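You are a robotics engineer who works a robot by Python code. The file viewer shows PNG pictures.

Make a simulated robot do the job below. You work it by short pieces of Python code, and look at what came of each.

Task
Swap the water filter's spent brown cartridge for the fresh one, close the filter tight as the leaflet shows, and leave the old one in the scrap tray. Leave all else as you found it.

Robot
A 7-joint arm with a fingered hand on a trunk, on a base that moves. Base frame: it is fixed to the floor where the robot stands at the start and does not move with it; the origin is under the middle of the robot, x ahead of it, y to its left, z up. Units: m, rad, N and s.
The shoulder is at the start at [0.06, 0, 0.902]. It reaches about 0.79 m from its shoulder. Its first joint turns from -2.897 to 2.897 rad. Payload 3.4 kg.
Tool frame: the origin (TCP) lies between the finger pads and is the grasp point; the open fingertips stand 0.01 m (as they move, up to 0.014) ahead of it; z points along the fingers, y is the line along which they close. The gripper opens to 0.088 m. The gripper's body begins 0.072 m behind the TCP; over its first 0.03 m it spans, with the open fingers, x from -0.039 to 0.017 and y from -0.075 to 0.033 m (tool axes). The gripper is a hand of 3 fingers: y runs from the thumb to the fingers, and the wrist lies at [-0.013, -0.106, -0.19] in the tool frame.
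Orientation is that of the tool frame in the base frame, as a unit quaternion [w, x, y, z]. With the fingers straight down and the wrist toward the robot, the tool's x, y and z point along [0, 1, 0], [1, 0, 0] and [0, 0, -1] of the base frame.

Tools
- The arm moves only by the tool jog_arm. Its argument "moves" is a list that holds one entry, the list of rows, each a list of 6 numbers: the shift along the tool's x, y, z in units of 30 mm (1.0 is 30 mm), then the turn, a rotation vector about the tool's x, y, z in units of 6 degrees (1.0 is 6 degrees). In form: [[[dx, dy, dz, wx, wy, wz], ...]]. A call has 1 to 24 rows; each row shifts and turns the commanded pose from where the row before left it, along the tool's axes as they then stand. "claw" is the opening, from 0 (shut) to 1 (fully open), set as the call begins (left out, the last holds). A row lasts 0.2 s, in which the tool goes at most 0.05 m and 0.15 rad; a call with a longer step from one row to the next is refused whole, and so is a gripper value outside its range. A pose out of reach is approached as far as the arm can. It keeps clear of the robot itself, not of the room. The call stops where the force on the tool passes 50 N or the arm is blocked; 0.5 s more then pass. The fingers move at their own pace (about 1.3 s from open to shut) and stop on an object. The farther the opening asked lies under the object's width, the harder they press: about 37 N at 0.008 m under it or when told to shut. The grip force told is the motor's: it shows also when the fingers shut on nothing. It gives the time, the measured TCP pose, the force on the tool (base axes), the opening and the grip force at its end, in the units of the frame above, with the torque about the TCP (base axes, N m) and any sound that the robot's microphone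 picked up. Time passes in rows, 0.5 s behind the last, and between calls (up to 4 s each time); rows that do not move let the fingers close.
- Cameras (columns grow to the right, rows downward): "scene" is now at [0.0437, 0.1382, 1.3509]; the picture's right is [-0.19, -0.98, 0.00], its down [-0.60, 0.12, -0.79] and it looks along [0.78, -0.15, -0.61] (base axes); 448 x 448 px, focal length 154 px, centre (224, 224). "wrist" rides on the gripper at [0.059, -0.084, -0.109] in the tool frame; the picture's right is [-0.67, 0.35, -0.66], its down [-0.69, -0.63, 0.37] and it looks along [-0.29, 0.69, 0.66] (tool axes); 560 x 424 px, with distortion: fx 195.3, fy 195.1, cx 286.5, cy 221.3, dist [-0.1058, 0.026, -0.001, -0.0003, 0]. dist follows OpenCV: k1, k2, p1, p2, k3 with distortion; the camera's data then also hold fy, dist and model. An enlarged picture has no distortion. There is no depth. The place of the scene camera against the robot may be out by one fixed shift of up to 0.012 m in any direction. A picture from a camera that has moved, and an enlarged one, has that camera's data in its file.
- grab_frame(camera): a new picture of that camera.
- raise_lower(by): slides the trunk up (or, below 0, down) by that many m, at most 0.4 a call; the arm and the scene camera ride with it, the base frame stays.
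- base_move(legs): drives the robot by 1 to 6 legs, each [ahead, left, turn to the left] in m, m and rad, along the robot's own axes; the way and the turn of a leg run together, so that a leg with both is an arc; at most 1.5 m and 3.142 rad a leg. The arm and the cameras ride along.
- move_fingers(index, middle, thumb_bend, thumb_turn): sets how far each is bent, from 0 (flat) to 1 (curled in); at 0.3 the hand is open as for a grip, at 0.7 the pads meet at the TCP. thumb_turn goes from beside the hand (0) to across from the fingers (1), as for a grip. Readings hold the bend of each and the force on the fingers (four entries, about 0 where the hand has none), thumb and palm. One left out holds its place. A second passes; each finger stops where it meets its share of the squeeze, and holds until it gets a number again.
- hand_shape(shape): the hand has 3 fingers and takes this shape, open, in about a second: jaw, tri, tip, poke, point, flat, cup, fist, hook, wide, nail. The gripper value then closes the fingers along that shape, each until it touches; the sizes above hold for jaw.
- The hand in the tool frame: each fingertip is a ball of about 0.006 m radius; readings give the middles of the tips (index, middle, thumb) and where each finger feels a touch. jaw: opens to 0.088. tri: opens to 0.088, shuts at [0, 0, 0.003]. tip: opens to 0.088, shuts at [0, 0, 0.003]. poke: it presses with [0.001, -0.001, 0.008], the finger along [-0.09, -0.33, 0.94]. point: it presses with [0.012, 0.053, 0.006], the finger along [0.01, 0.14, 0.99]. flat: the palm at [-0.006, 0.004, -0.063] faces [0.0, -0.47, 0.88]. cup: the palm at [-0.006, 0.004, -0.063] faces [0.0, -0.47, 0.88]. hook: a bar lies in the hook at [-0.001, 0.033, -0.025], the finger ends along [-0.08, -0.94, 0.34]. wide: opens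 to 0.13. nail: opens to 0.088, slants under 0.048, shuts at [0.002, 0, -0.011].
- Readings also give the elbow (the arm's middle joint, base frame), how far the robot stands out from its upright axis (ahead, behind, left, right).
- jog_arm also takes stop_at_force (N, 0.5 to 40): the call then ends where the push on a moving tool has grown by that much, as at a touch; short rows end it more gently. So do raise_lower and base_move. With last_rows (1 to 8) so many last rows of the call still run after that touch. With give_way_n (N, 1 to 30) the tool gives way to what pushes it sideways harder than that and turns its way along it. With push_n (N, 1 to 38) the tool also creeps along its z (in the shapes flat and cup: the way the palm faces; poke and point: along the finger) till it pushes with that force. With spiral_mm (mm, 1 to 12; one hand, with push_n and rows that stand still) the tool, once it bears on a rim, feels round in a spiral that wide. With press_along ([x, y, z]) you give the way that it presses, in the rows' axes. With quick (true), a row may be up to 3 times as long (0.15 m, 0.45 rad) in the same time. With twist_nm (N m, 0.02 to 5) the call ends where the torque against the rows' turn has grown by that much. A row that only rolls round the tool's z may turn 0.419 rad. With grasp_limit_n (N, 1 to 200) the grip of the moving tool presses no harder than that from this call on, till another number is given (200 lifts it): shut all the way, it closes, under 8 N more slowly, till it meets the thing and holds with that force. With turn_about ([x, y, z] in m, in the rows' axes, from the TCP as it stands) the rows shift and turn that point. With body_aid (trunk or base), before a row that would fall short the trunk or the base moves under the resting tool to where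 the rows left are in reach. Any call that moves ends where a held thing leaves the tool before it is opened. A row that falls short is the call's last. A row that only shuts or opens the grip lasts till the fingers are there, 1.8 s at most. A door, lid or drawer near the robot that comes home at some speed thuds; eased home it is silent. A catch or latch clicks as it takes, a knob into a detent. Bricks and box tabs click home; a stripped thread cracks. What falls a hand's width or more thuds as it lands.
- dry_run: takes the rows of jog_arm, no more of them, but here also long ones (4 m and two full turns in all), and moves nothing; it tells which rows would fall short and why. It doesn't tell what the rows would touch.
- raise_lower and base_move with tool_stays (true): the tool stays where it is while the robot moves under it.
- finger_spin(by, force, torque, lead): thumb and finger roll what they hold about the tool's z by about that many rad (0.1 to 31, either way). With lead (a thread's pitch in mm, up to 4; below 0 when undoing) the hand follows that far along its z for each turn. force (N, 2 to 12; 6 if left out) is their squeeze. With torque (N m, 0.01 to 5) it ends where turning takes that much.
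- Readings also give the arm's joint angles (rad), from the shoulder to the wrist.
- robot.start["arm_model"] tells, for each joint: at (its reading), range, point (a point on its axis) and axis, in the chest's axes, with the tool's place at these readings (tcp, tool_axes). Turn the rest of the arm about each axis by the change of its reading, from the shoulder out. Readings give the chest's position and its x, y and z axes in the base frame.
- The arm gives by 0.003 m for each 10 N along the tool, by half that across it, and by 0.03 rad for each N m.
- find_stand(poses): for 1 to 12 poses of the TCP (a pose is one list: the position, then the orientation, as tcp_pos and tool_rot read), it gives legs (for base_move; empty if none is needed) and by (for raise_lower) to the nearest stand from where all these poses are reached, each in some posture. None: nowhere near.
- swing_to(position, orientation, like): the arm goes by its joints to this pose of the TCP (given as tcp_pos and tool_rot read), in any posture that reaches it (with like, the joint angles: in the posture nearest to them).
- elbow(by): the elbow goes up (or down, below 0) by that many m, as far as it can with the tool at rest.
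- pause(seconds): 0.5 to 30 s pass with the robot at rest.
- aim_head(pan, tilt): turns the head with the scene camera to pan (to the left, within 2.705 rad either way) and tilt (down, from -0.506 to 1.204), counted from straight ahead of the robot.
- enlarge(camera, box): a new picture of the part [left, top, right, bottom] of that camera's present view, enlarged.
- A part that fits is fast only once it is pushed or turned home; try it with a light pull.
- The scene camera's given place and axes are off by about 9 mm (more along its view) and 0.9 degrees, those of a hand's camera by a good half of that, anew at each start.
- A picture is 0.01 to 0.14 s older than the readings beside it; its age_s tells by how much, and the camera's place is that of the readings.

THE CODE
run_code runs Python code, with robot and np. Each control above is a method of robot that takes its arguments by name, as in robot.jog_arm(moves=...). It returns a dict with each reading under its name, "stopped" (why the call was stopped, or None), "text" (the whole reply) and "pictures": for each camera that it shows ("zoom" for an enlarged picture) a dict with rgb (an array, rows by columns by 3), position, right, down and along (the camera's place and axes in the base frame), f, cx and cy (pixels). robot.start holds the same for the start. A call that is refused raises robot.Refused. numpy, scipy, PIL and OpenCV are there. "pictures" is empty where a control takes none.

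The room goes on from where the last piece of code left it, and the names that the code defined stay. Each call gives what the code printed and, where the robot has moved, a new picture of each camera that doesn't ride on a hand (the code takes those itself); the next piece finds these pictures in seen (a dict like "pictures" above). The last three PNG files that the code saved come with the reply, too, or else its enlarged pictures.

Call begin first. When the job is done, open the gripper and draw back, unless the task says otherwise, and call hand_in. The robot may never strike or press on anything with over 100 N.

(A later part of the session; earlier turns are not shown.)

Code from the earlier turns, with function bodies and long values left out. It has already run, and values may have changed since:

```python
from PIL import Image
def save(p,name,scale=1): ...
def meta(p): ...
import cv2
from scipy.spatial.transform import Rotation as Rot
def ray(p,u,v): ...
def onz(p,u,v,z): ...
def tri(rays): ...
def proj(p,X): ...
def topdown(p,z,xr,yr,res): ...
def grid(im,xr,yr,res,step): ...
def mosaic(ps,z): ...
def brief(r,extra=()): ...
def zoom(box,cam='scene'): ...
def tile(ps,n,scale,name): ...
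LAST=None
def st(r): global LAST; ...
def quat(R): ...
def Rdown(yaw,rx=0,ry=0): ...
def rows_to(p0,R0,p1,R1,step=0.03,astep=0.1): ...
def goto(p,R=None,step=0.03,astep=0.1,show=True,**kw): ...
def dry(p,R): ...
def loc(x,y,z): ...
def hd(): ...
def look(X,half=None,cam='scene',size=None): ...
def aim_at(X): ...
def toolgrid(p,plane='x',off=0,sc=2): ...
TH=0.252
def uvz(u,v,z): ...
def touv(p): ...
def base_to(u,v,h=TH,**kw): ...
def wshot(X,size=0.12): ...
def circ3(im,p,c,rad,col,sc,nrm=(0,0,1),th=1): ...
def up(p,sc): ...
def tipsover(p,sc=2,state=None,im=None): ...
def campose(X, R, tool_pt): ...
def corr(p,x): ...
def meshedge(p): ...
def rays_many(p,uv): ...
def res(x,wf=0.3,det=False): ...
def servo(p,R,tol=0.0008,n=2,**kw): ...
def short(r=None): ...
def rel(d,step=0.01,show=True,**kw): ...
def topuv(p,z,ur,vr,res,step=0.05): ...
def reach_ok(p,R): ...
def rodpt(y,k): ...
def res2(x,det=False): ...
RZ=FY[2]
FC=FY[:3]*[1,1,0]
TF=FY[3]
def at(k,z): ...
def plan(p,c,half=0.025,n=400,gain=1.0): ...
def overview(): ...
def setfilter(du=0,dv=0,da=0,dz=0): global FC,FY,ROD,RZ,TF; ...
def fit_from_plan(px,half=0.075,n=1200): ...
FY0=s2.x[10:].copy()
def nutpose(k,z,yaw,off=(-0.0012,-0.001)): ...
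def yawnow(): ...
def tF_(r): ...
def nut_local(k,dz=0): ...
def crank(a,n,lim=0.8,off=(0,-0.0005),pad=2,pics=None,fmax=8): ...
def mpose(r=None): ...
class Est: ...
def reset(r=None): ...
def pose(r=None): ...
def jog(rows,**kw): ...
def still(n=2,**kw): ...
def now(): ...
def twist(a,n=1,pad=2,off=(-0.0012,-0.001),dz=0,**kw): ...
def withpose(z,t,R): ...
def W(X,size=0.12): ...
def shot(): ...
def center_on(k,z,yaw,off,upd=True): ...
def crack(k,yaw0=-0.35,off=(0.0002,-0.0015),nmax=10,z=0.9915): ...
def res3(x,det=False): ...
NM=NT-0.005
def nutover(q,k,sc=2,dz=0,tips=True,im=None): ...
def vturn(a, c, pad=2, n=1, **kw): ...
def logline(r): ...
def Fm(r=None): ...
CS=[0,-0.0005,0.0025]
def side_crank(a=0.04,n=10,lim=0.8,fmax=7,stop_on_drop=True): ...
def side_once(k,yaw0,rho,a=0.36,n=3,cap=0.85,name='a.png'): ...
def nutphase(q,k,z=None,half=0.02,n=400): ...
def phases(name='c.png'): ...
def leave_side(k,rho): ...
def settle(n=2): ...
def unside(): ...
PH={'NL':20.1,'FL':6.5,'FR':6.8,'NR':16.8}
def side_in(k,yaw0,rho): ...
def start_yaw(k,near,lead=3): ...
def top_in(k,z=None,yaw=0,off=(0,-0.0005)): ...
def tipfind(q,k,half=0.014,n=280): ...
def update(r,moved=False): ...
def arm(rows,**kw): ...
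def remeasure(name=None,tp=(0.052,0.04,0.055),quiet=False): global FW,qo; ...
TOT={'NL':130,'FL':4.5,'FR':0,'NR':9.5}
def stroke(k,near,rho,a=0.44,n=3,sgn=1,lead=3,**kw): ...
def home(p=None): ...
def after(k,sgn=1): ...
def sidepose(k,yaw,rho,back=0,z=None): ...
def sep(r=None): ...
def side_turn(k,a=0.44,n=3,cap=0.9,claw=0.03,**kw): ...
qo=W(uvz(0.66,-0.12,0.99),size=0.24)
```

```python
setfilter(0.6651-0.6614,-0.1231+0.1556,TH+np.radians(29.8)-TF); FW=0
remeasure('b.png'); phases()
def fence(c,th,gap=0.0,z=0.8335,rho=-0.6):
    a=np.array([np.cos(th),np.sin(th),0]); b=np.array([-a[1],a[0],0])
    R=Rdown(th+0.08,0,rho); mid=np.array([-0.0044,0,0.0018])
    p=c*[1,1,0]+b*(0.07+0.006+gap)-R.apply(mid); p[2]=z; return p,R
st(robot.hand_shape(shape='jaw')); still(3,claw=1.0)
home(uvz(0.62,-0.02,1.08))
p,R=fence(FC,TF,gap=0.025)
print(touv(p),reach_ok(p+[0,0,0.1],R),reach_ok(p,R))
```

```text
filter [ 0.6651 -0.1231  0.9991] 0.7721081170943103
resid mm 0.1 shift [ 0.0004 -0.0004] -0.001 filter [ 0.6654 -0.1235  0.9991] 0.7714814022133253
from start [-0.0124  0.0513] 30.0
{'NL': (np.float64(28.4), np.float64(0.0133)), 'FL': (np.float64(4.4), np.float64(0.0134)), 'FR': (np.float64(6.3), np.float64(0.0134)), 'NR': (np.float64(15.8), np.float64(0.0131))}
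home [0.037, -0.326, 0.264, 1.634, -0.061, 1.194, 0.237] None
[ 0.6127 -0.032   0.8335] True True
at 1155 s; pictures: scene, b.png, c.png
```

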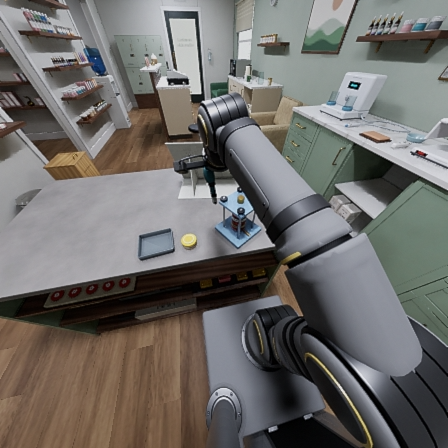

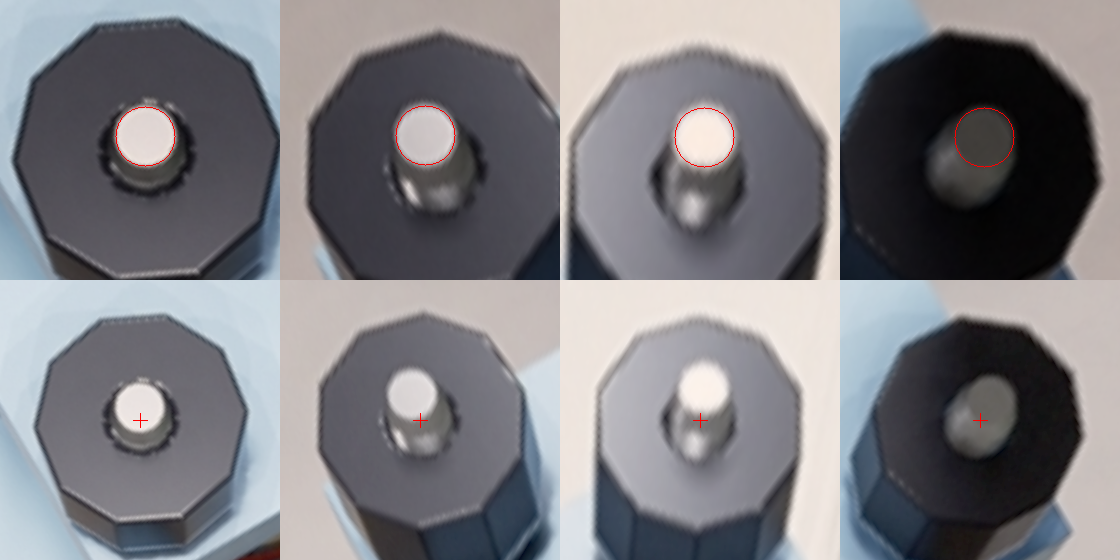

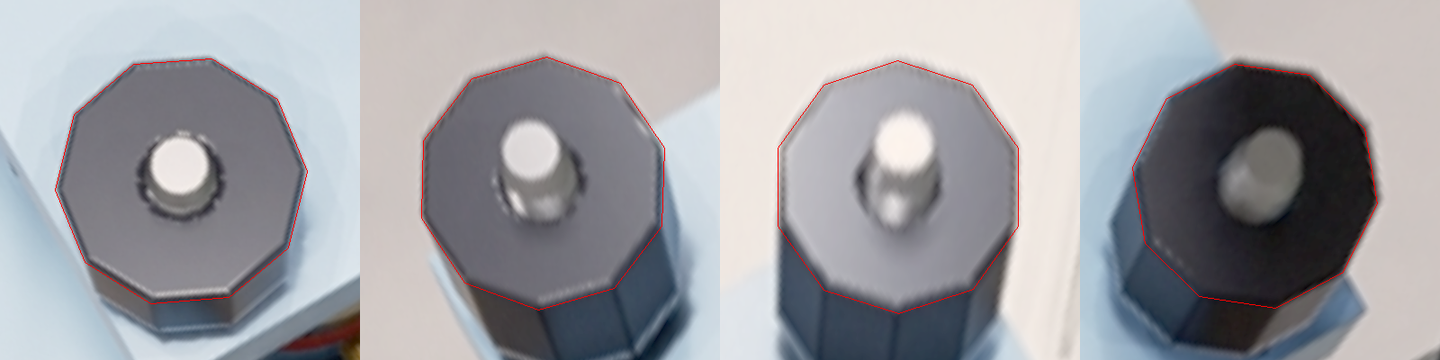

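```python
goto(p+[0,0,0.2],R,show=False); goto(p+[0,0,0.03],R,step=0.02,show=False); now()
goto(p,R,step=0.005,stop_at_force=3,show=False); now(); short(); print(LAST['joint angles'])
def baseover(q,sc=1.5):
    im=up(q,sc)
    for z in [0.82,0.842]:
        pts=np.array([(proj(q,FC+Rot.from_euler('z',TF).apply([a*0.07,b*0.07,z]))+.5)*sc for a,b in [(1,1),(1,-1),(-1,-1),(-1,1)]]); cv2.polylines(im,[pts.astype(np.int32)],True,(255,0,255),1)
    return im
q=W(pose()[0],0.2); Image.fromarray(baseover(q,2)).save('a.png')
```

```text
t1163 uvz [ 0.6127 -0.0332  0.834 ] rot [-0.18  -0.582 -0.582] F [0.4, 0.2, -0.4] M [0.0, 0.01, -0.01] gap 0.0859 grip 0.1 ff [0.1, 0.1, 0.0, 0.0, 0.0, 0.0]
   >> mean force: [0.35, 0.0, -0.22]
[0.283, -0.45, 0.698, 2.559, -0.527, 0.195, 0.147]
at 1163 s; pictures: scene, a.png
```

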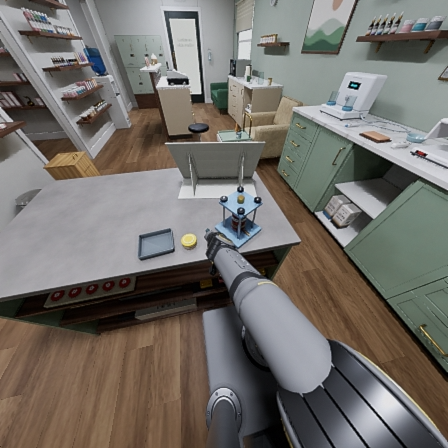

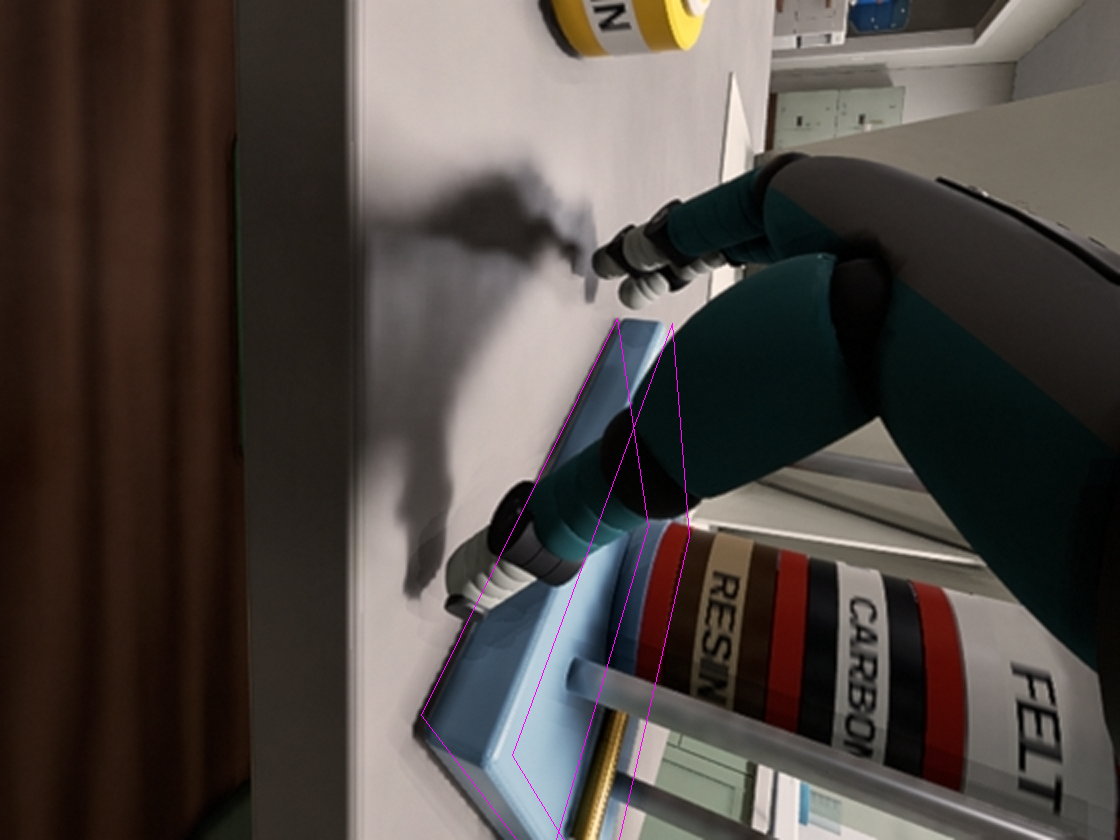

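```python
c0,th0=FC.copy(),TF; c1,th1=FY0[:3]*[1,1,0],FY0[3]
dth=th1-th0; Rz=lambda a: Rot.from_euler('z',a)
pole=np.linalg.solve(np.eye(2)-Rz(dth).as_matrix()[:2,:2],(c1-Rz(dth).apply(c0))[:2]); pole=np.r_[pole,0]; print(touv(pole))
p,R=fence(c0,th0,gap=0.0,z=0.832)
if reach_ok(p,R):
    goto(p,R,step=0.004,stop_at_force=6,show=False); short()
    for s_ in np.linspace(0.1,1.0,10):
        p,R=fence(pole+Rz(dth*s_).apply(c0-pole),th0+dth*s_,gap=-0.003,z=0.832)
        r=goto(p,R,step=0.003,show=False); print(round(s_,1),touv(Fm()).round(1),r['finger forces'],r['stopped'])
        if r['stopped'] or np.linalg.norm(Fm())>22: break
q=W(pose()[0],0.2); save(q,'a.png',1.5)
```

```text
[ 0.5761 -0.1723  0.    ]
t1164 uvz [ 0.6249 -0.0527  0.8323] rot [-0.18  -0.582 -0.581] F [-1.6, 2.2, 1.5] M [0.01, 0.0, 0.13] gap 0.0857 grip 0.0 ff [0.1, 3.2, 0.1, 0.0, 0.0, 0.0]
   >> touch: [-, [-0.0111, 0.0522, 0.0087], -]
0.1 [-11.5  14.9  -0.5] [0.0, 14.7, 0.0, 0.0, 4.4, 0.0] None
0.2 [-6.4 18.6 -1.2] [0.0, 13.6, 0.1, 0.1, 5.1, 0.1] None
0.3 [-8.4 17.9  1.9] [0.0, 14.8, 0.0, 0.1, 4.5, 0.1] None
0.4 [-9.5 18.9  2.7] [0.1, 16.4, 0.0, 0.0, 4.4, 0.1] None
0.5 [-7.1 17.4  1.4] [0.0, 14.6, 0.1, 0.1, 4.8, 0.0] None
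0.6 [-2.5 17.1  0.7] [0.1, 14.0, 0.0, 0.0, 4.6, 0.0] None
0.7 [-2.9 19.   0.9] [0.0, 15.7, 0.0, 0.0, 4.0, 0.0] None
0.8 [-0.8 19.4  1.2] [0.1, 14.8, 0.0, 0.0, 4.1, 0.0] None
0.9 [-1.4 20.6  0.7] [0.1, 15.9, 0.0, 0.0, 4.5, 0.0] None
1.0 [ 0.4 19.   0.9] [0.1, 14.3, 0.0, 0.0, 4.4, 0.1] None
at 1178 s; pictures: scene, a.png
```

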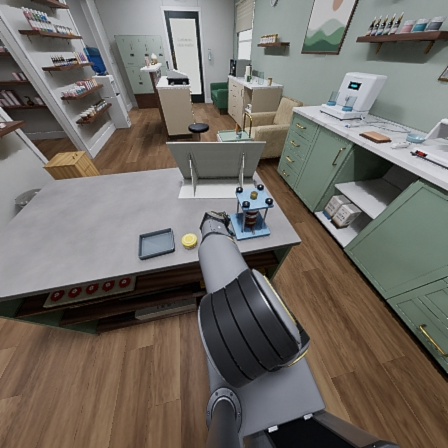

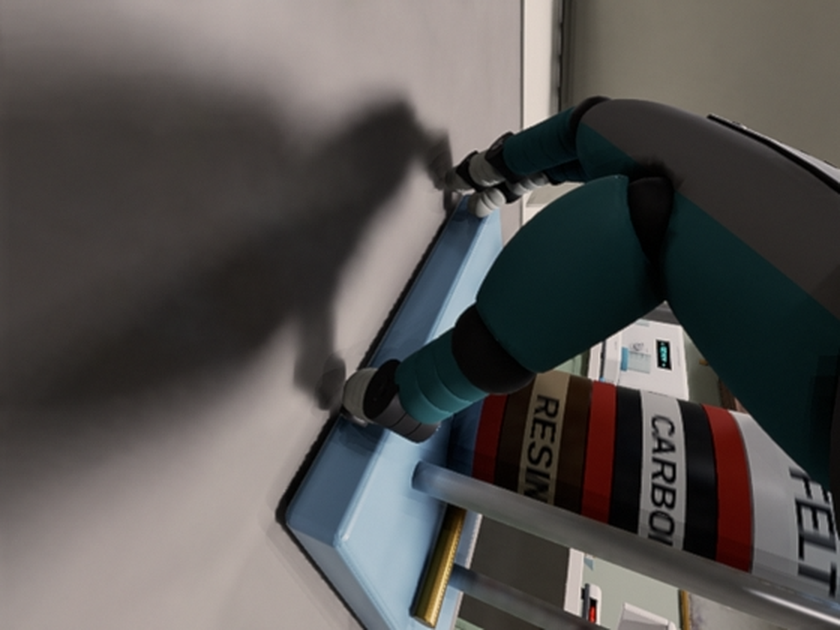

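```python
rel(uvz(0,0.03,0.005),show=False); rel(uvz(0,0.01,0.22),step=0.025,show=False); goto(pose()[0],Rdown(TH),show=False)
st(robot.hand_shape(shape='tip')); still(3,claw=0.5)
home()
d=touv(c1-FC); setfilter(d[0],d[1]+0.004,th1-TF+0.03); FW=0
remeasure(); remeasure('b.png'); phases()
```

```text
home [0.068, -0.244, 0.117, 1.656, -0.003, 1.08, 0.052] None
filter [ 0.6778 -0.1708  0.9991] 0.27750732129248656
FILTER MOVED
resid mm 0.44 shift [ 0.     -0.0031] -0.029 filter [ 0.6779 -0.1739  0.9991] 0.24835336372382194
from start [0.     0.0009] 0.0
resid mm 0.27 shift [-0.0009 -0.0002] 0.001 filter [ 0.6774 -0.174   0.9991] 0.24882165519794475
from start [-0.0004  0.0008] 0.1
{'NL': (np.float64(28.6), np.float64(0.0134)), 'FL': (np.float64(4.5), np.float64(0.0135)), 'FR': (np.float64(7.8), np.float64(0.0134)), 'NR': (np.float64(16.4), np.float64(0.0133))}
at 1201 s; pictures: scene, b.png, c.png
```

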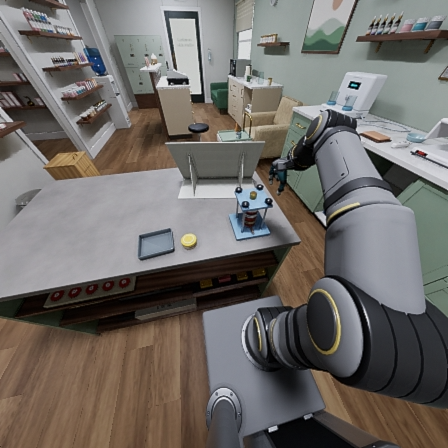

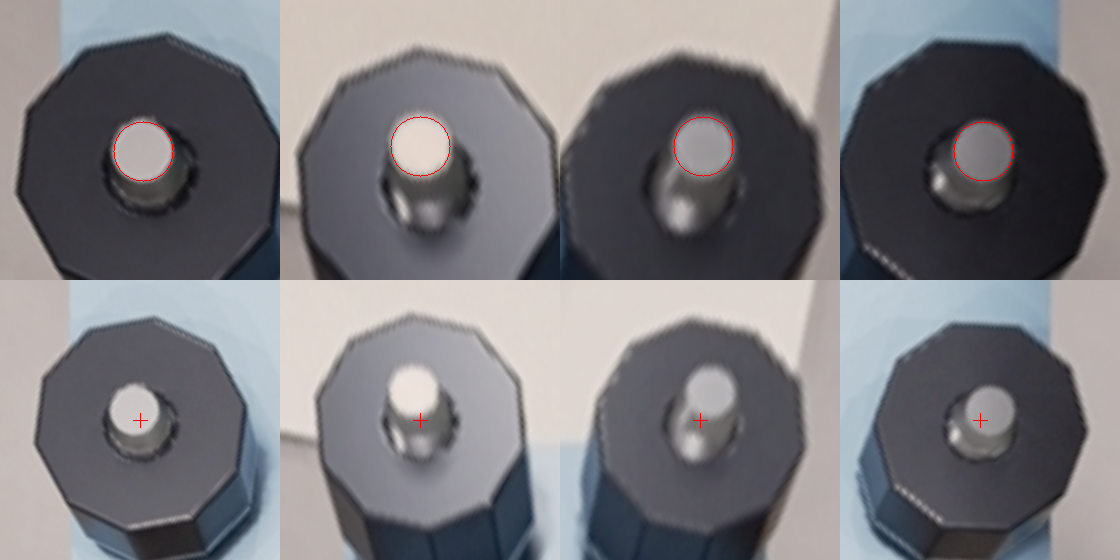

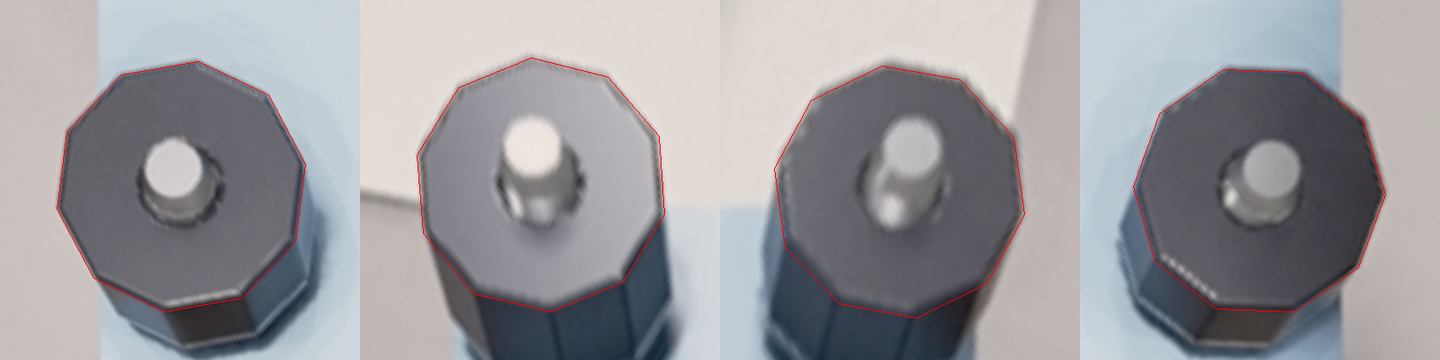

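```python
PH.update({'FL':4.5,'FR':7.0,'NR':16.4,'NL':28.6}); TOT['FL']=33.5
def spin_test(k,by=-1.5,force=12):
    q0=top_in(k); a=nutphase(q0,k)
    r=st(robot.finger_spin(by=by,force=force)); short(r)
    still(3,claw=0.5); now()
    b=nutphase(W(pose()[0],0.07),k); print('phase',a[0]%36,b[0]%36); tile([{'rgb':a[3]},{'rgb':b[3]}],2,1,'a.png'); PH[k]=(b[0]-np.degrees(TF-TH))%36
    rel([0,0,0.035],show=False)
spin_test('FL')
```

```text
rod in tool [-0.3 -1.2 -5.1] z 0.9941 vs model [-0.6 -0.4]
  rod in tool [-0.1 -1.5 -5.5] z 0.9936 vs model [-1.5 -0.4]
  rod in tool [-0.2 -0.4 -5.4] z 0.9937 vs model [-1.4 -0.6]
t1215 uvz [ 0.7185 -0.1325  0.9937] rot [-0.001  0.    -0.001] F [-0.5, -0.1, 0.9] M [-0.01, 0.01, 0.01] gap 0.0223 grip 0.0 ff [0.0, 0.1, 0.0, 0.0, 0.1, 0.0]
   >> mean force: [0.93, -2.0, 2.66]
   >> fingers rolled: -1.012
   >> strokes: 2
   >> stopped: it turns too hard, or the strokes slip, at about 0.30 N m
phase 4.260258339029855 27.064541249908952
at 1218 s; pictures: scene, a.png
```

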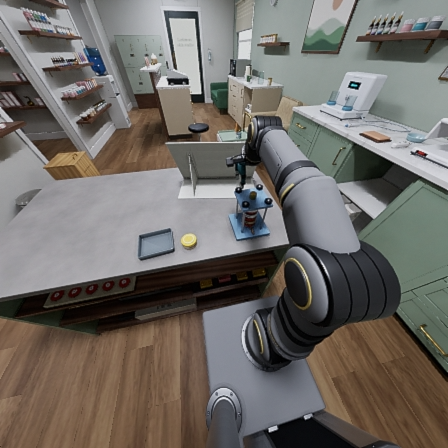

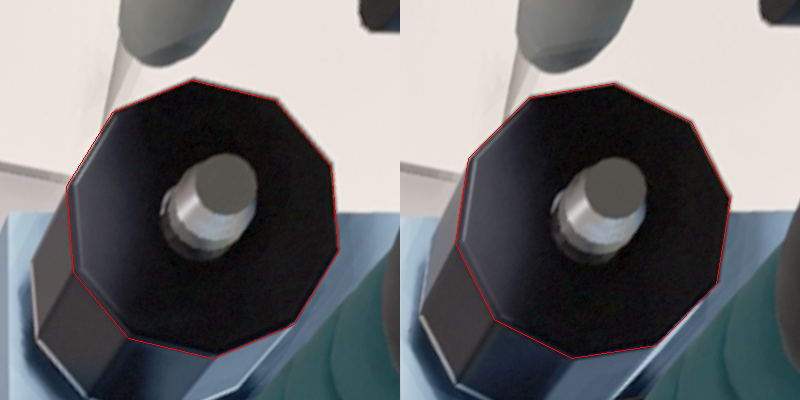

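```python
spin_test('FL',by=-1.5,force=10)
k='NR'; y0=start_yaw(k,-5); print(np.degrees(y0))
for yw in [y0,y0+0.4]:
    for kk in ['NR','FR']:
        p,R=sidepose(kk,yw,1.1,back=0.0); print(kk,yw,reach_ok(p,R))
```

```text
rod in tool [ 0.2 -1.8 -5.7] z 0.9934 vs model [-1.2  0.4]
  rod in tool [ 0.4 -0.  -5.7] z 0.9934 vs model [-0.6  0.8]
  rod in tool [ 0.5 -1.1 -5.4] z 0.9937 vs model [-1.4  1.2]
  rod in tool [-0.5  0.2 -5.6] z 0.9935 vs model [-0.6  0.6]
t1228 uvz [ 0.7187 -0.131   0.9935] rot [-0.001 -0.    -0.001] F [4.8, -5.7, 2.2] M [0.13, 0.0, -0.01] gap 0.0109 grip 10.3 ff [0.0, 0.0, 0.0, 0.0, 0.0, 0.0]
   >> mean force: [1.33, -4.64, 3.31]
   >> fingers rolled: 0.0
   >> strokes: 0
   >> stopped: thumb and finger are shut, and hold nothing between them
phase 27.561831636415132 1.2193519974617613
1.2178942570048896
NR 0.021256264725865337 True
FR 0.021256264725865337 True
NR 0.42125626472586536 True
FR 0.42125626472586536 True
at 1232 s; pictures: scene, a.png
```

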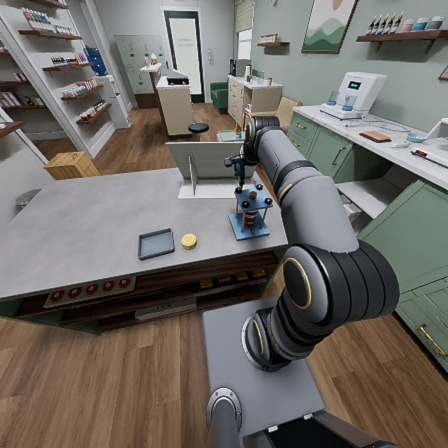

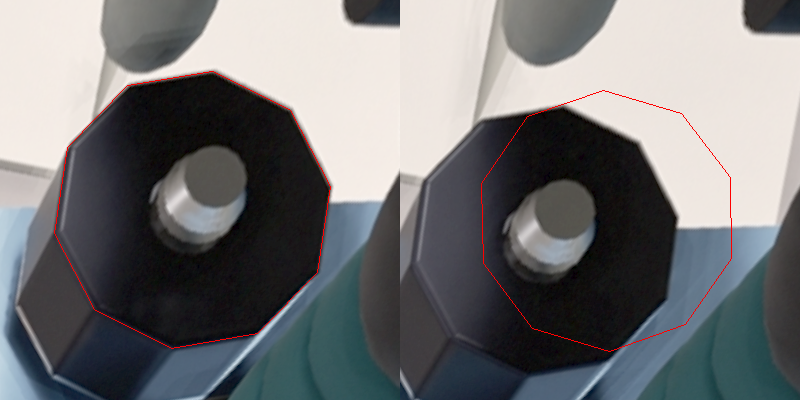

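```python
remeasure(); phases()
k='FL'; q0=top_in(k)
def tl(r): print('F',touv(Fm(r)).round(1),'grip',r['finger_force'],'gap',r['finger_gap'],[r['finger forces'][i] for i in (0,1,4)],'tips',(np.array(r['fingertips'])[[0,2]]*1000).round(0).tolist(),'touch',[(np.array(t)*1000).round(0).tolist() if isinstance(t,list) else '-' for t in r.get('touch') or []],r['stopped'] or '')
still(2,claw=0.38)
for lim in [2,2,2,3,3,5,5,7]:
    tl(still(4,claw=0.05,grasp_limit_n=lim))
    if np.linalg.norm(Fm())>2.5: break
q1=W(pose()[0],0.07); Image.fromarray(np.hstack([nutover(q,k,1.5) for q in (q0,q1)])).save('a.png')
still(4,claw=0.5);
```

```text
FILTER MOVED
resid mm 0.28 shift [-0.0005  0.0006] 0.016 filter [ 0.6769 -0.1734  0.9991] 0.26487852969129017
from start [-0.0009  0.0014] 1.0
{'NL': (np.float64(28.7), np.float64(0.0134)), 'FL': (np.float64(27.3), np.float64(0.0135)), 'FR': (np.float64(7.9), np.float64(0.0134)), 'NR': (np.float64(16.3), np.float64(0.0133))}
  rod in tool [ 0.5  0.1 -5.3] z 0.9938 vs model [0.1 0.4]
  rod in tool [ 0.2 -0.5 -5.4] z 0.9937 vs model [-0.2  0.4]
F [ 0.9 -4.5  2.2] grip 1.9 gap 0.0098 [0.0, 0.0, 0.0] tips [[1.0, 13.0, 4.0], [-1.0, -15.0, 3.0]] touch []
at 1246 s; pictures: scene, c.png, a.png
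```

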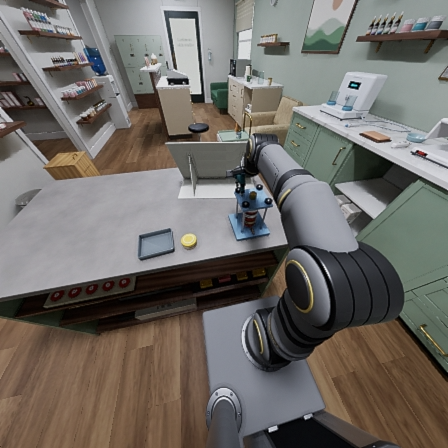

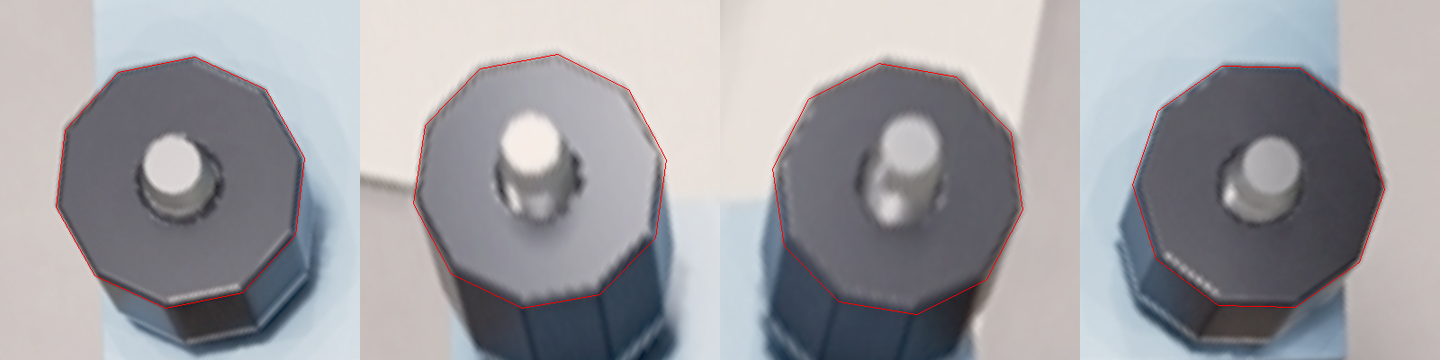

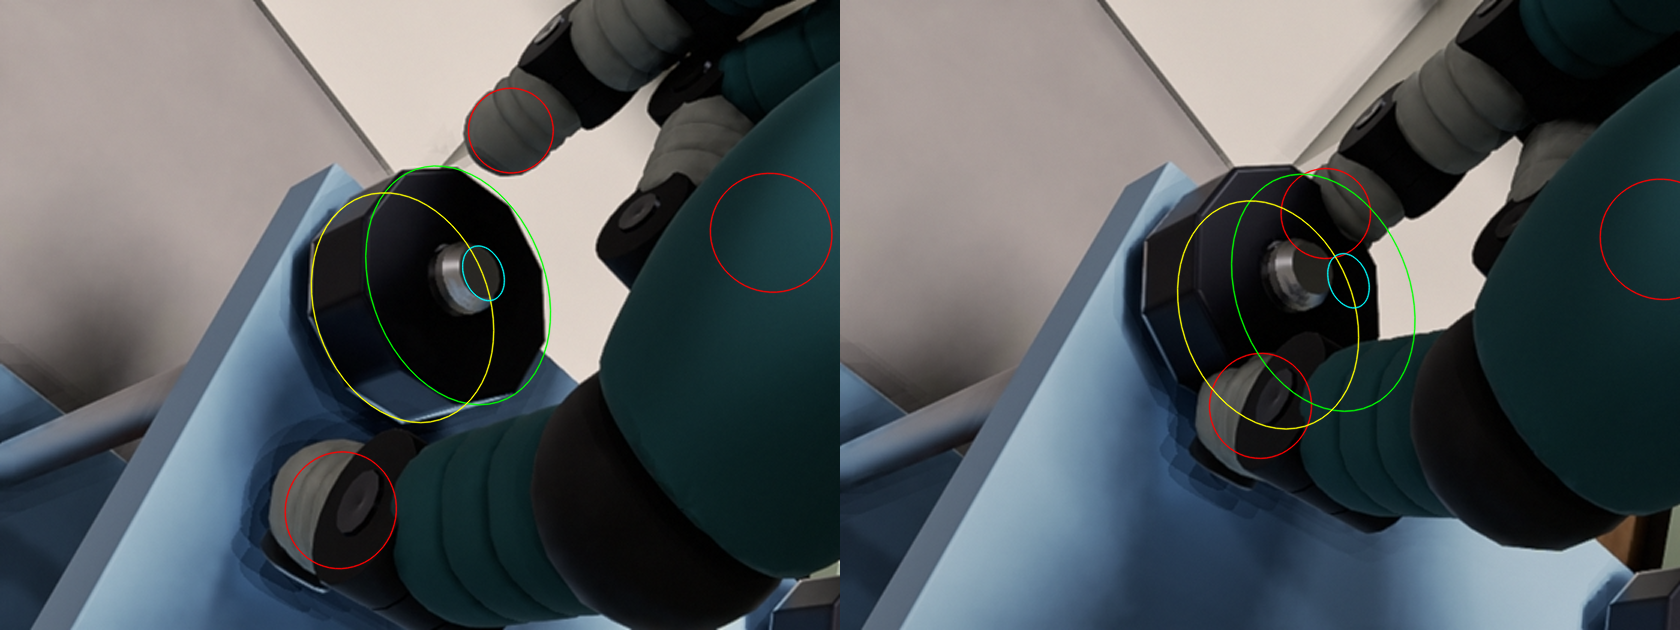

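```python
def probe(k,yaw,claws=(0.29,0.26,0.23),z=None,n=3):
    rel([0,0,0.004],show=False); p,R=nutpose(k,z or NM+0.003,yaw,off=(0,-0.0005)); goto(p,R,show=False); now()
    print('--',k,'yaw',round(np.degrees(yaw)))
    for c in claws:
        for j in range(n): r=still(2,claw=c,grasp_limit_n=8); 
        tl(r); r=still(2); tl(r)
        if np.linalg.norm(Fm())>3: break
    still(3,claw=0.45)
for yaw in [0,0.31,-0.31,0.63]: probe('FL',yaw)
```

```text
-- FL yaw 0
F [-1.2 -2.7  3.9] grip 2.1 gap 0.0222 [0.0, 0.0, 0.1] tips [[0.0, 17.0, 3.0], [-0.0, -18.0, 2.0]] touch [] 
F [-0.8 -1.6  3.1] grip 2.6 gap 0.0234 [1.0, 0.0, 1.2] tips [[0.0, 16.0, 3.0], [4.0, -17.0, 2.0]] touch [[1.0, 13.0, 3.0], '-', [3.0, -14.0, 2.0]] 
-- FL yaw 18
F [-0.3 -0.8  1.4] grip 1.0 gap 0.025 [0.0, 0.0, 0.1] tips [[-0.0, 18.0, 3.0], [1.0, -19.0, 2.0]] touch [] 
F [ 0.1 -0.5  1.4] grip 0.3 gap 0.0253 [0.1, 0.0, 0.0] tips [[1.0, 18.0, 3.0], [1.0, -19.0, 2.0]] touch [] 
F [0.2 1.  3.9] grip 6.7 gap 0.0264 [0.1, 0.0, 0.3] tips [[2.0, 18.0, 4.0], [0.0, -18.0, 2.0]] touch [] 
F [-0.1  0.8  5.4] grip 1.5 gap 0.0197 [0.0, 0.0, 0.0] tips [[-1.0, 17.0, 3.0], [-1.0, -16.0, 2.0]] touch [] 
-- FL yaw -18
F [-1.   0.3  0.5] grip 0.1 gap 0.0247 [0.1, 0.0, 0.2] tips [[0.0, 19.0, 3.0], [0.0, -20.0, 3.0]] touch [] 
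F [-0.6  0.2  0.5] grip 0.0 gap 0.0247 [0.1, 0.1, 0.0] tips [[0.0, 19.0, 3.0], [0.0, -20.0, 3.0]] touch [] 
F [-0.7 -0.2  1.3] grip 0.0 gap 0.0211 [0.0, 0.1, 0.2] tips [[0.0, 19.0, 4.0], [-1.0, -20.0, 3.0]] touch [] 
F [-0.5 -0.5  1.6] grip 0.0 gap 0.0211 [0.1, 0.0, 0.2] tips [[0.0, 19.0, 4.0], [-1.0, -20.0, 3.0]] touch [] 
F [-2.9 -5.6  5.6] grip 1.4 gap 0.0169 [0.5, 0.0, 0.5] tips [[0.0, 14.0, 4.0], [-0.0, -18.0, 3.0]] touch [[2.0, 11.0, 4.0], '-', [-0.0, -14.0, 4.0]] 
F [-2.5 -6.   5.3] grip 7.2 gap 0.0212 [0.0, 0.1, 0.0] tips [[-0.0, 16.0, 2.0], [-0.0, -18.0, 1.0]] touch [] 
-- FL yaw 36
F [ 1.4 -0.3  0.5] grip 0.0 gap 0.0268 [0.0, 0.1, 0.0] tips [[1.0, 18.0, 4.0], [-0.0, -20.0, 2.0]] touch [] 
F [ 1.3 -0.6  0. ] grip 0.0 gap 0.0268 [0.0, 0.0, 0.0] tips [[1.0, 18.0, 4.0], [-0.0, -20.0, 2.0]] touch [] 
F [ 3.6 -2.8  2.8] grip 0.6 gap 0.0225 [0.0, 0.0, 0.1] tips [[0.0, 18.0, 4.0], [-0.0, -18.0, 2.0]] touch [] 
F [ 3.2 -2.6  2.4] grip 0.5 gap 0.0225 [0.1, 0.0, 0.1] tips [[0.0, 18.0, 4.0], [-0.0, -18.0, 2.0]] touch []
at 1294 s; pictures: scene
```

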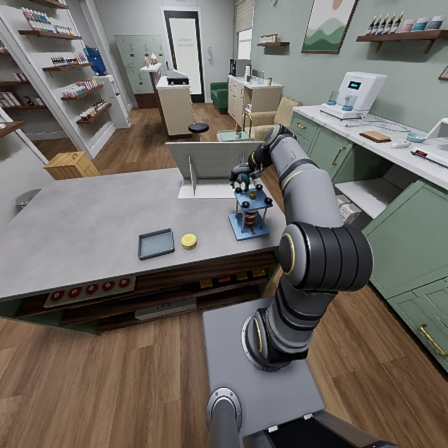

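```python
for kk in ['NL','NR','FR','FL']:
    rel([0,0,0.035],show=False); p,R=nutpose(kk,1.025,0,off=(0,-0.0005)); goto(p,R,show=False); now(); center_on(kk,NM+0.003,0,(0,-0.0005))
    print('--',kk)
    for c in (0.28,0.25,0.22):
        still(4,claw=c,grasp_limit_n=8); tl(still(2)); tl(still(2))
        if np.linalg.norm(Fm())>3: break
    still(3,claw=0.45)
rel([0,0,0.035],show=False);
```

```text
rod in tool [-1.7 -0.8 -5.8] z 0.9934 vs model [-0.6 -1. ]
  rod in tool [ 0.5 -0.7 -5.7] z 0.9934 vs model [-0.8 -0.3]
-- NL
F [0.7 0.2 0.3] grip 7.7 gap 0.0255 [4.3, 0.1, 3.5] tips [[-0.0, 18.0, 4.0], [0.0, -20.0, 2.0]] touch [[-0.0, 14.0, 2.0], '-', [1.0, -14.0, 1.0]] 
F [0.8 0.3 0.4] grip 0.5 gap 0.0243 [1.7, 0.1, 0.9] tips [[0.0, 18.0, 5.0], [-0.0, -20.0, 1.0]] touch [[-1.0, 14.0, 4.0], '-', [1.0, -14.0, 1.0]] 
F [ 0.3  0.2 -0.3] grip 8.2 gap 0.0249 [7.4, 0.1, 6.9] tips [[0.0, 17.0, 3.0], [0.0, -18.0, 3.0]] touch [[-0.0, 14.0, 3.0], '-', [1.0, -14.0, 2.0]] 
F [ 0.7  0.2 -0.2] grip 7.2 gap 0.0249 [7.3, 0.0, 6.9] tips [[0.0, 17.0, 3.0], [0.0, -18.0, 3.0]] touch [[0.0, 14.0, 2.0], '-', [1.0, -14.0, 3.0]] 
F [0.1 0.1 0.3] grip 7.3 gap 0.0249 [7.4, 0.0, 6.9] tips [[0.0, 17.0, 3.0], [0.0, -18.0, 3.0]] touch [[0.0, 14.0, 3.0], '-', [1.0, -14.0, 3.0]] 
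F [0.2 0.1 0.2] grip 7.8 gap 0.0249 [7.3, 0.1, 6.9] tips [[0.0, 17.0, 3.0], [0.0, -18.0, 3.0]] touch [[-1.0, 14.0, 3.0], '-', [1.0, -14.0, 2.0]] 
  rod in tool [-0.   0.1 -5.1] z 0.9940 vs model [0.7 0. ]
-- NR
F [ 1.4 -0.1  0.9] grip 1.4 gap 0.0234 [2.0, 0.1, 0.5] tips [[0.0, 18.0, 4.0], [1.0, -19.0, 3.0]] touch [[0.0, 14.0, 5.0], '-', [1.0, -13.0, 3.0]] 
F [ 1.5 -0.1  0.5] grip 1.1 gap 0.023 [1.9, 0.1, 0.6] tips [[0.0, 18.0, 4.0], [1.0, -19.0, 3.0]] touch [[0.0, 14.0, 4.0], '-', [1.0, -13.0, 3.0]] 
F [1.9 0.4 0.3] grip 7.4 gap 0.0235 [7.0, 0.0, 4.8] tips [[0.0, 17.0, 4.0], [0.0, -18.0, 2.0]] touch [[-0.0, 14.0, 4.0], '-', [1.0, -14.0, 2.0]] 
F [ 1.9 -0.3 -0.1] grip 8.3 gap 0.0244 [7.8, 0.0, 5.7] tips [[0.0, 17.0, 3.0], [0.0, -18.0, 2.0]] touch [[-1.0, 14.0, 2.0], '-', [0.0, -13.0, 2.0]] 
F [ 1.8 -0.3  0.1] grip 7.8 gap 0.0243 [7.9, 0.1, 5.8] tips [[0.0, 17.0, 3.0], [0.0, -18.0, 2.0]] touch [[0.0, 14.0, 4.0], '-', [1.0, -12.0, 2.0]] 
F [ 2.3 -0.7  0.1] grip 8.0 gap 0.0243 [7.9, 0.0, 5.8] tips [[0.0, 17.0, 3.0], [0.0, -18.0, 2.0]] touch [[-0.0, 15.0, 3.0], '-', [-0.0, -13.0, 2.0]] 
  rod in tool [ 0.4 -0.  -5.8] z 0.9934 vs model [0.1 0.8]
-- FR
F [ 0.4 -3.4  3.6] grip 1.4 gap 0.0245 [0.1, 0.0, 0.1] tips [[-0.0, 17.0, 4.0], [1.0, -19.0, 1.0]] touch [] 
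F [ 0.2 -1.4  1.9] grip 0.4 gap 0.0242 [0.1, 0.0, 0.1] tips [[-0.0, 17.0, 4.0], [1.0, -19.0, 3.0]] touch [] 
F [ 1.  -2.9  3.3] grip 0.6 gap 0.0203 [0.1, 0.1, 0.0] tips [[1.0, 17.0, 4.0], [1.0, -18.0, 3.0]] touch [] 
F [ 0.3 -2.3  3.4] grip 0.1 gap 0.0203 [0.0, 0.0, 0.1] tips [[1.0, 17.0, 4.0], [1.0, -18.0, 3.0]] touch [] 
  rod in tool [ 1.7 -0.3 -5.2] z 0.9939 vs model [-0.1  1.2]
  rod in tool [ 0.4 -1.1 -5.4] z 0.9937 vs model [-0.8  1.1]
  rod in tool [-0.2 -0.6 -5.5] z 0.9937 vs model [-0.8  0.7]
-- FL
F [ 0.6 -2.1  3.5] grip 1.6 gap 0.0235 [0.0, 0.1, 0.0] tips [[0.0, 17.0, 4.0], [1.0, -18.0, 2.0]] touch [] 
F [ 0.3 -1.7  2.5] grip 0.9 gap 0.0239 [0.2, 0.0, 0.1] tips [[0.0, 17.0, 4.0], [1.0, -19.0, 2.0]] touch []
at 1354 s; pictures: scene, 1756_zoom.png, 1760_zoom.png, 1764_zoom.png
```

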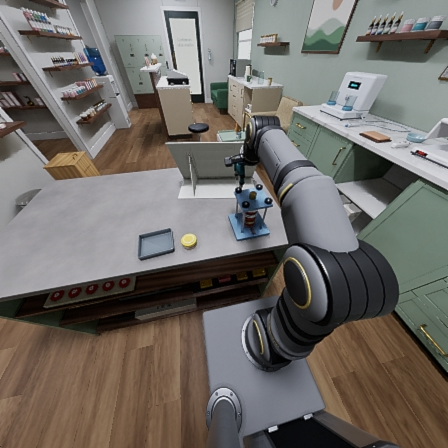

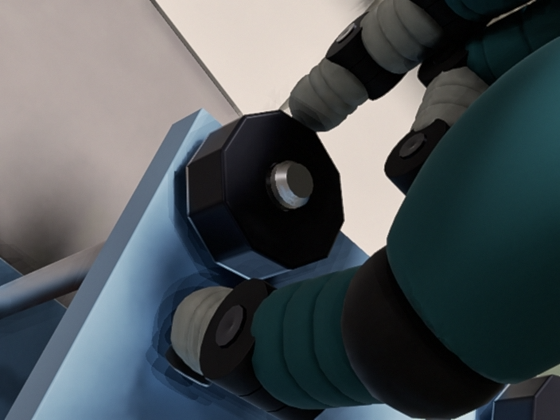

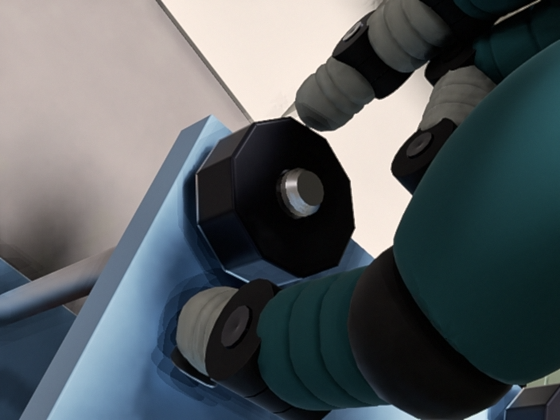

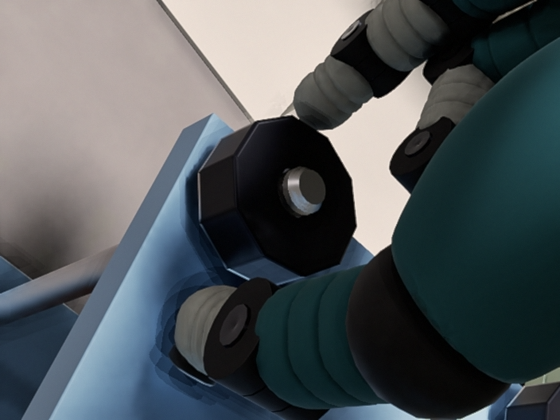

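```python
k='FL'
p,R=nutpose(k,1.025,0,off=(0,-0.0005)); goto(p,R,show=False); now()
for z in [0.9965,0.995]:
    center_on(k,z,0,(0,-0.0005)); print('-- z',z)
    for c in (0.28,0.25):
        still(4,claw=c,grasp_limit_n=8); tl(still(2)); tl(still(2))
        if np.linalg.norm(Fm())>3: break
    still(3,claw=0.45); rel([0,0,0.01],show=False)
rel([0,0,0.03],show=False)
# bare plate between the two left nuts, pinch across
pm=(at('NL',0.9935)+at('FL',0.9935))/2-uvz(0,0.004,0); R=Rdown(TF)
goto(pm+[0,0,0.03],R,show=False); still(3,claw=0.3); now(); goto(pm,R,step=0.005,stop_at_force=3,show=False); now(); print('-- plate')
for c in (0.28,0.25,0.2): still(4,claw=c); tl(still(2))
q=W(pose()[0],0.07); save(q,'a.png',1.5)
rel([0,0,0.035],show=False); still(3,claw=0.5);
```

```text
rod in tool [ 1.1 -1.3 -2.9] z 0.9963 vs model [-0.8  1. ]
  rod in tool [ 0.6 -1.2 -2.8] z 0.9963 vs model [-1.3  1.4]
  rod in tool [-0.2 -0.3 -2.6] z 0.9965 vs model [-0.9  1.2]
-- z 0.9965
F [ 0.6 -0.5  0.7] grip 0.0 gap 0.0236 [0.0, 0.1, 0.1] tips [[1.0, 20.0, 4.0], [-0.0, -20.0, 3.0]] touch [] 
F [ 0.2 -0.9  0.6] grip 0.1 gap 0.0237 [0.1, 0.0, 0.0] tips [[1.0, 20.0, 4.0], [-0.0, -20.0, 3.0]] touch [] 
F [-1.1 -4.2 10. ] grip 5.7 gap 0.0225 [0.1, 0.1, 0.1] tips [[-0.0, 16.0, 3.0], [0.0, -16.0, 1.0]] touch [] 
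F [-0.9 -3.9 10.1] grip 2.0 gap 0.0226 [0.0, 0.1, 0.0] tips [[1.0, 16.0, 3.0], [1.0, -15.0, 2.0]] touch [] 
  rod in tool [ 0.6 -0.5 -3.9] z 0.9952 vs model [-0.1  0.6]
  rod in tool [-0.3 -0.3 -4. ] z 0.9951 vs model [0.2 0.3]
-- z 0.995
F [ 0.4 -1.9  3.4] grip 0.4 gap 0.0229 [0.0, 0.0, 0.0] tips [[0.0, 18.0, 4.0], [1.0, -19.0, 3.0]] touch [] 
F [-0.4 -1.   2. ] grip 0.8 gap 0.0225 [0.2, 0.0, 0.1] tips [[0.0, 18.0, 4.0], [1.0, -19.0, 3.0]] touch [] 
F [ 0.2 -1.6  2.1] grip 0.1 gap 0.0225 [0.1, 0.1, 0.1] tips [[0.0, 18.0, 4.0], [0.0, -19.0, 4.0]] touch [] 
F [ 0.5 -1.3  1.8] grip 0.1 gap 0.0225 [0.1, 0.0, 0.1] tips [[0.0, 18.0, 4.0], [0.0, -19.0, 4.0]] touch [] 
-- plate
F [-0.2  0.2 -0.1] grip 0.0 gap 0.023 [0.1, 0.0, 0.0] tips [[-0.0, 19.0, 4.0], [0.0, -19.0, 4.0]] touch [] 
F [-0.2  0.4  0.4] grip 0.0 gap 0.0218 [0.1, 0.1, 0.0] tips [[0.0, 18.0, 4.0], [-0.0, -19.0, 3.0]] touch [] 
F [0.2 0.4 0.1] grip 0.0 gap 0.0156 [0.0, 0.0, 0.1] tips [[0.0, 14.0, 4.0], [-0.0, -16.0, 3.0]] touch []
at 1392 s; pictures: scene, a.png
```

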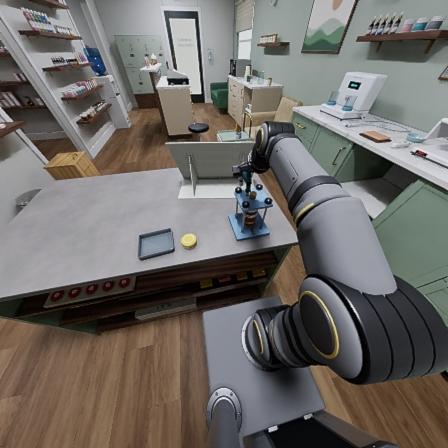

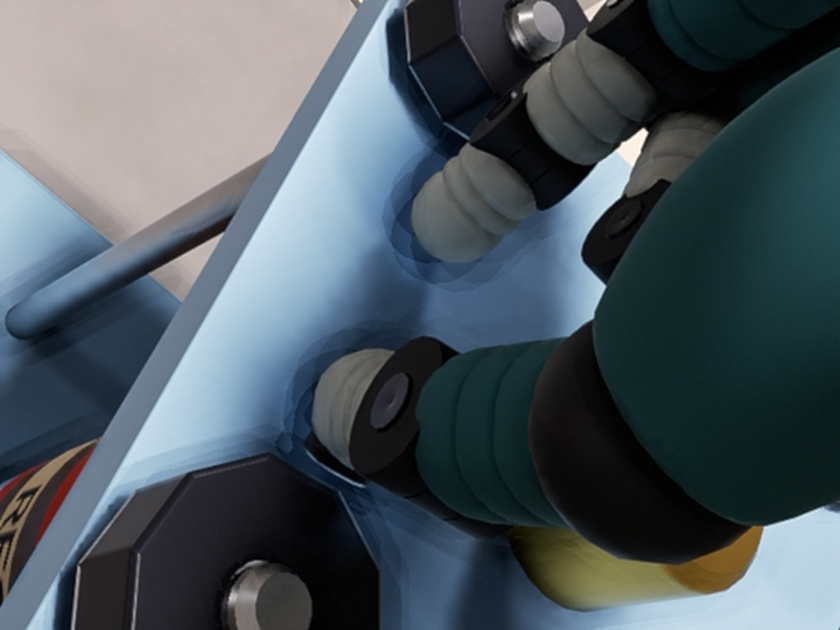

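```python
p,R=sidepose('FL',0.0,-1.15,back=0.07); goto(p+[0,0,0.03],Rdown(TH),show=False); goto(p+[0,0,0.03],R,show=False)
p,R=sidepose('FL',0.0,-1.15,back=0.035); goto(p+uvz(-0.03,0,0),R,show=False); st(robot.pause(seconds=2))
full=robot.grab_frame(camera='wrist')['pictures']['wrist']; out=[]
for kk in ['FL','NL']:
    c=proj(full,at(kk,0.985)); box=[c[0]-47,c[1]-35,c[0]+47,c[1]+35]; S_=[]
    for i in range(8):
        st(robot.pause(seconds=0.5+0.037*i)); S_.append(zoom(box,'wrist')['rgb'].astype(float))
    S_=np.array(S_); out.append(np.hstack([S_[0],np.clip(S_.std(0)*12,0,255)]))
Image.fromarray(np.vstack(out).astype(np.uint8)).resize((1568,1176)).save('a.png')
```

```text
at 1410 s; pictures: scene, a.png
```

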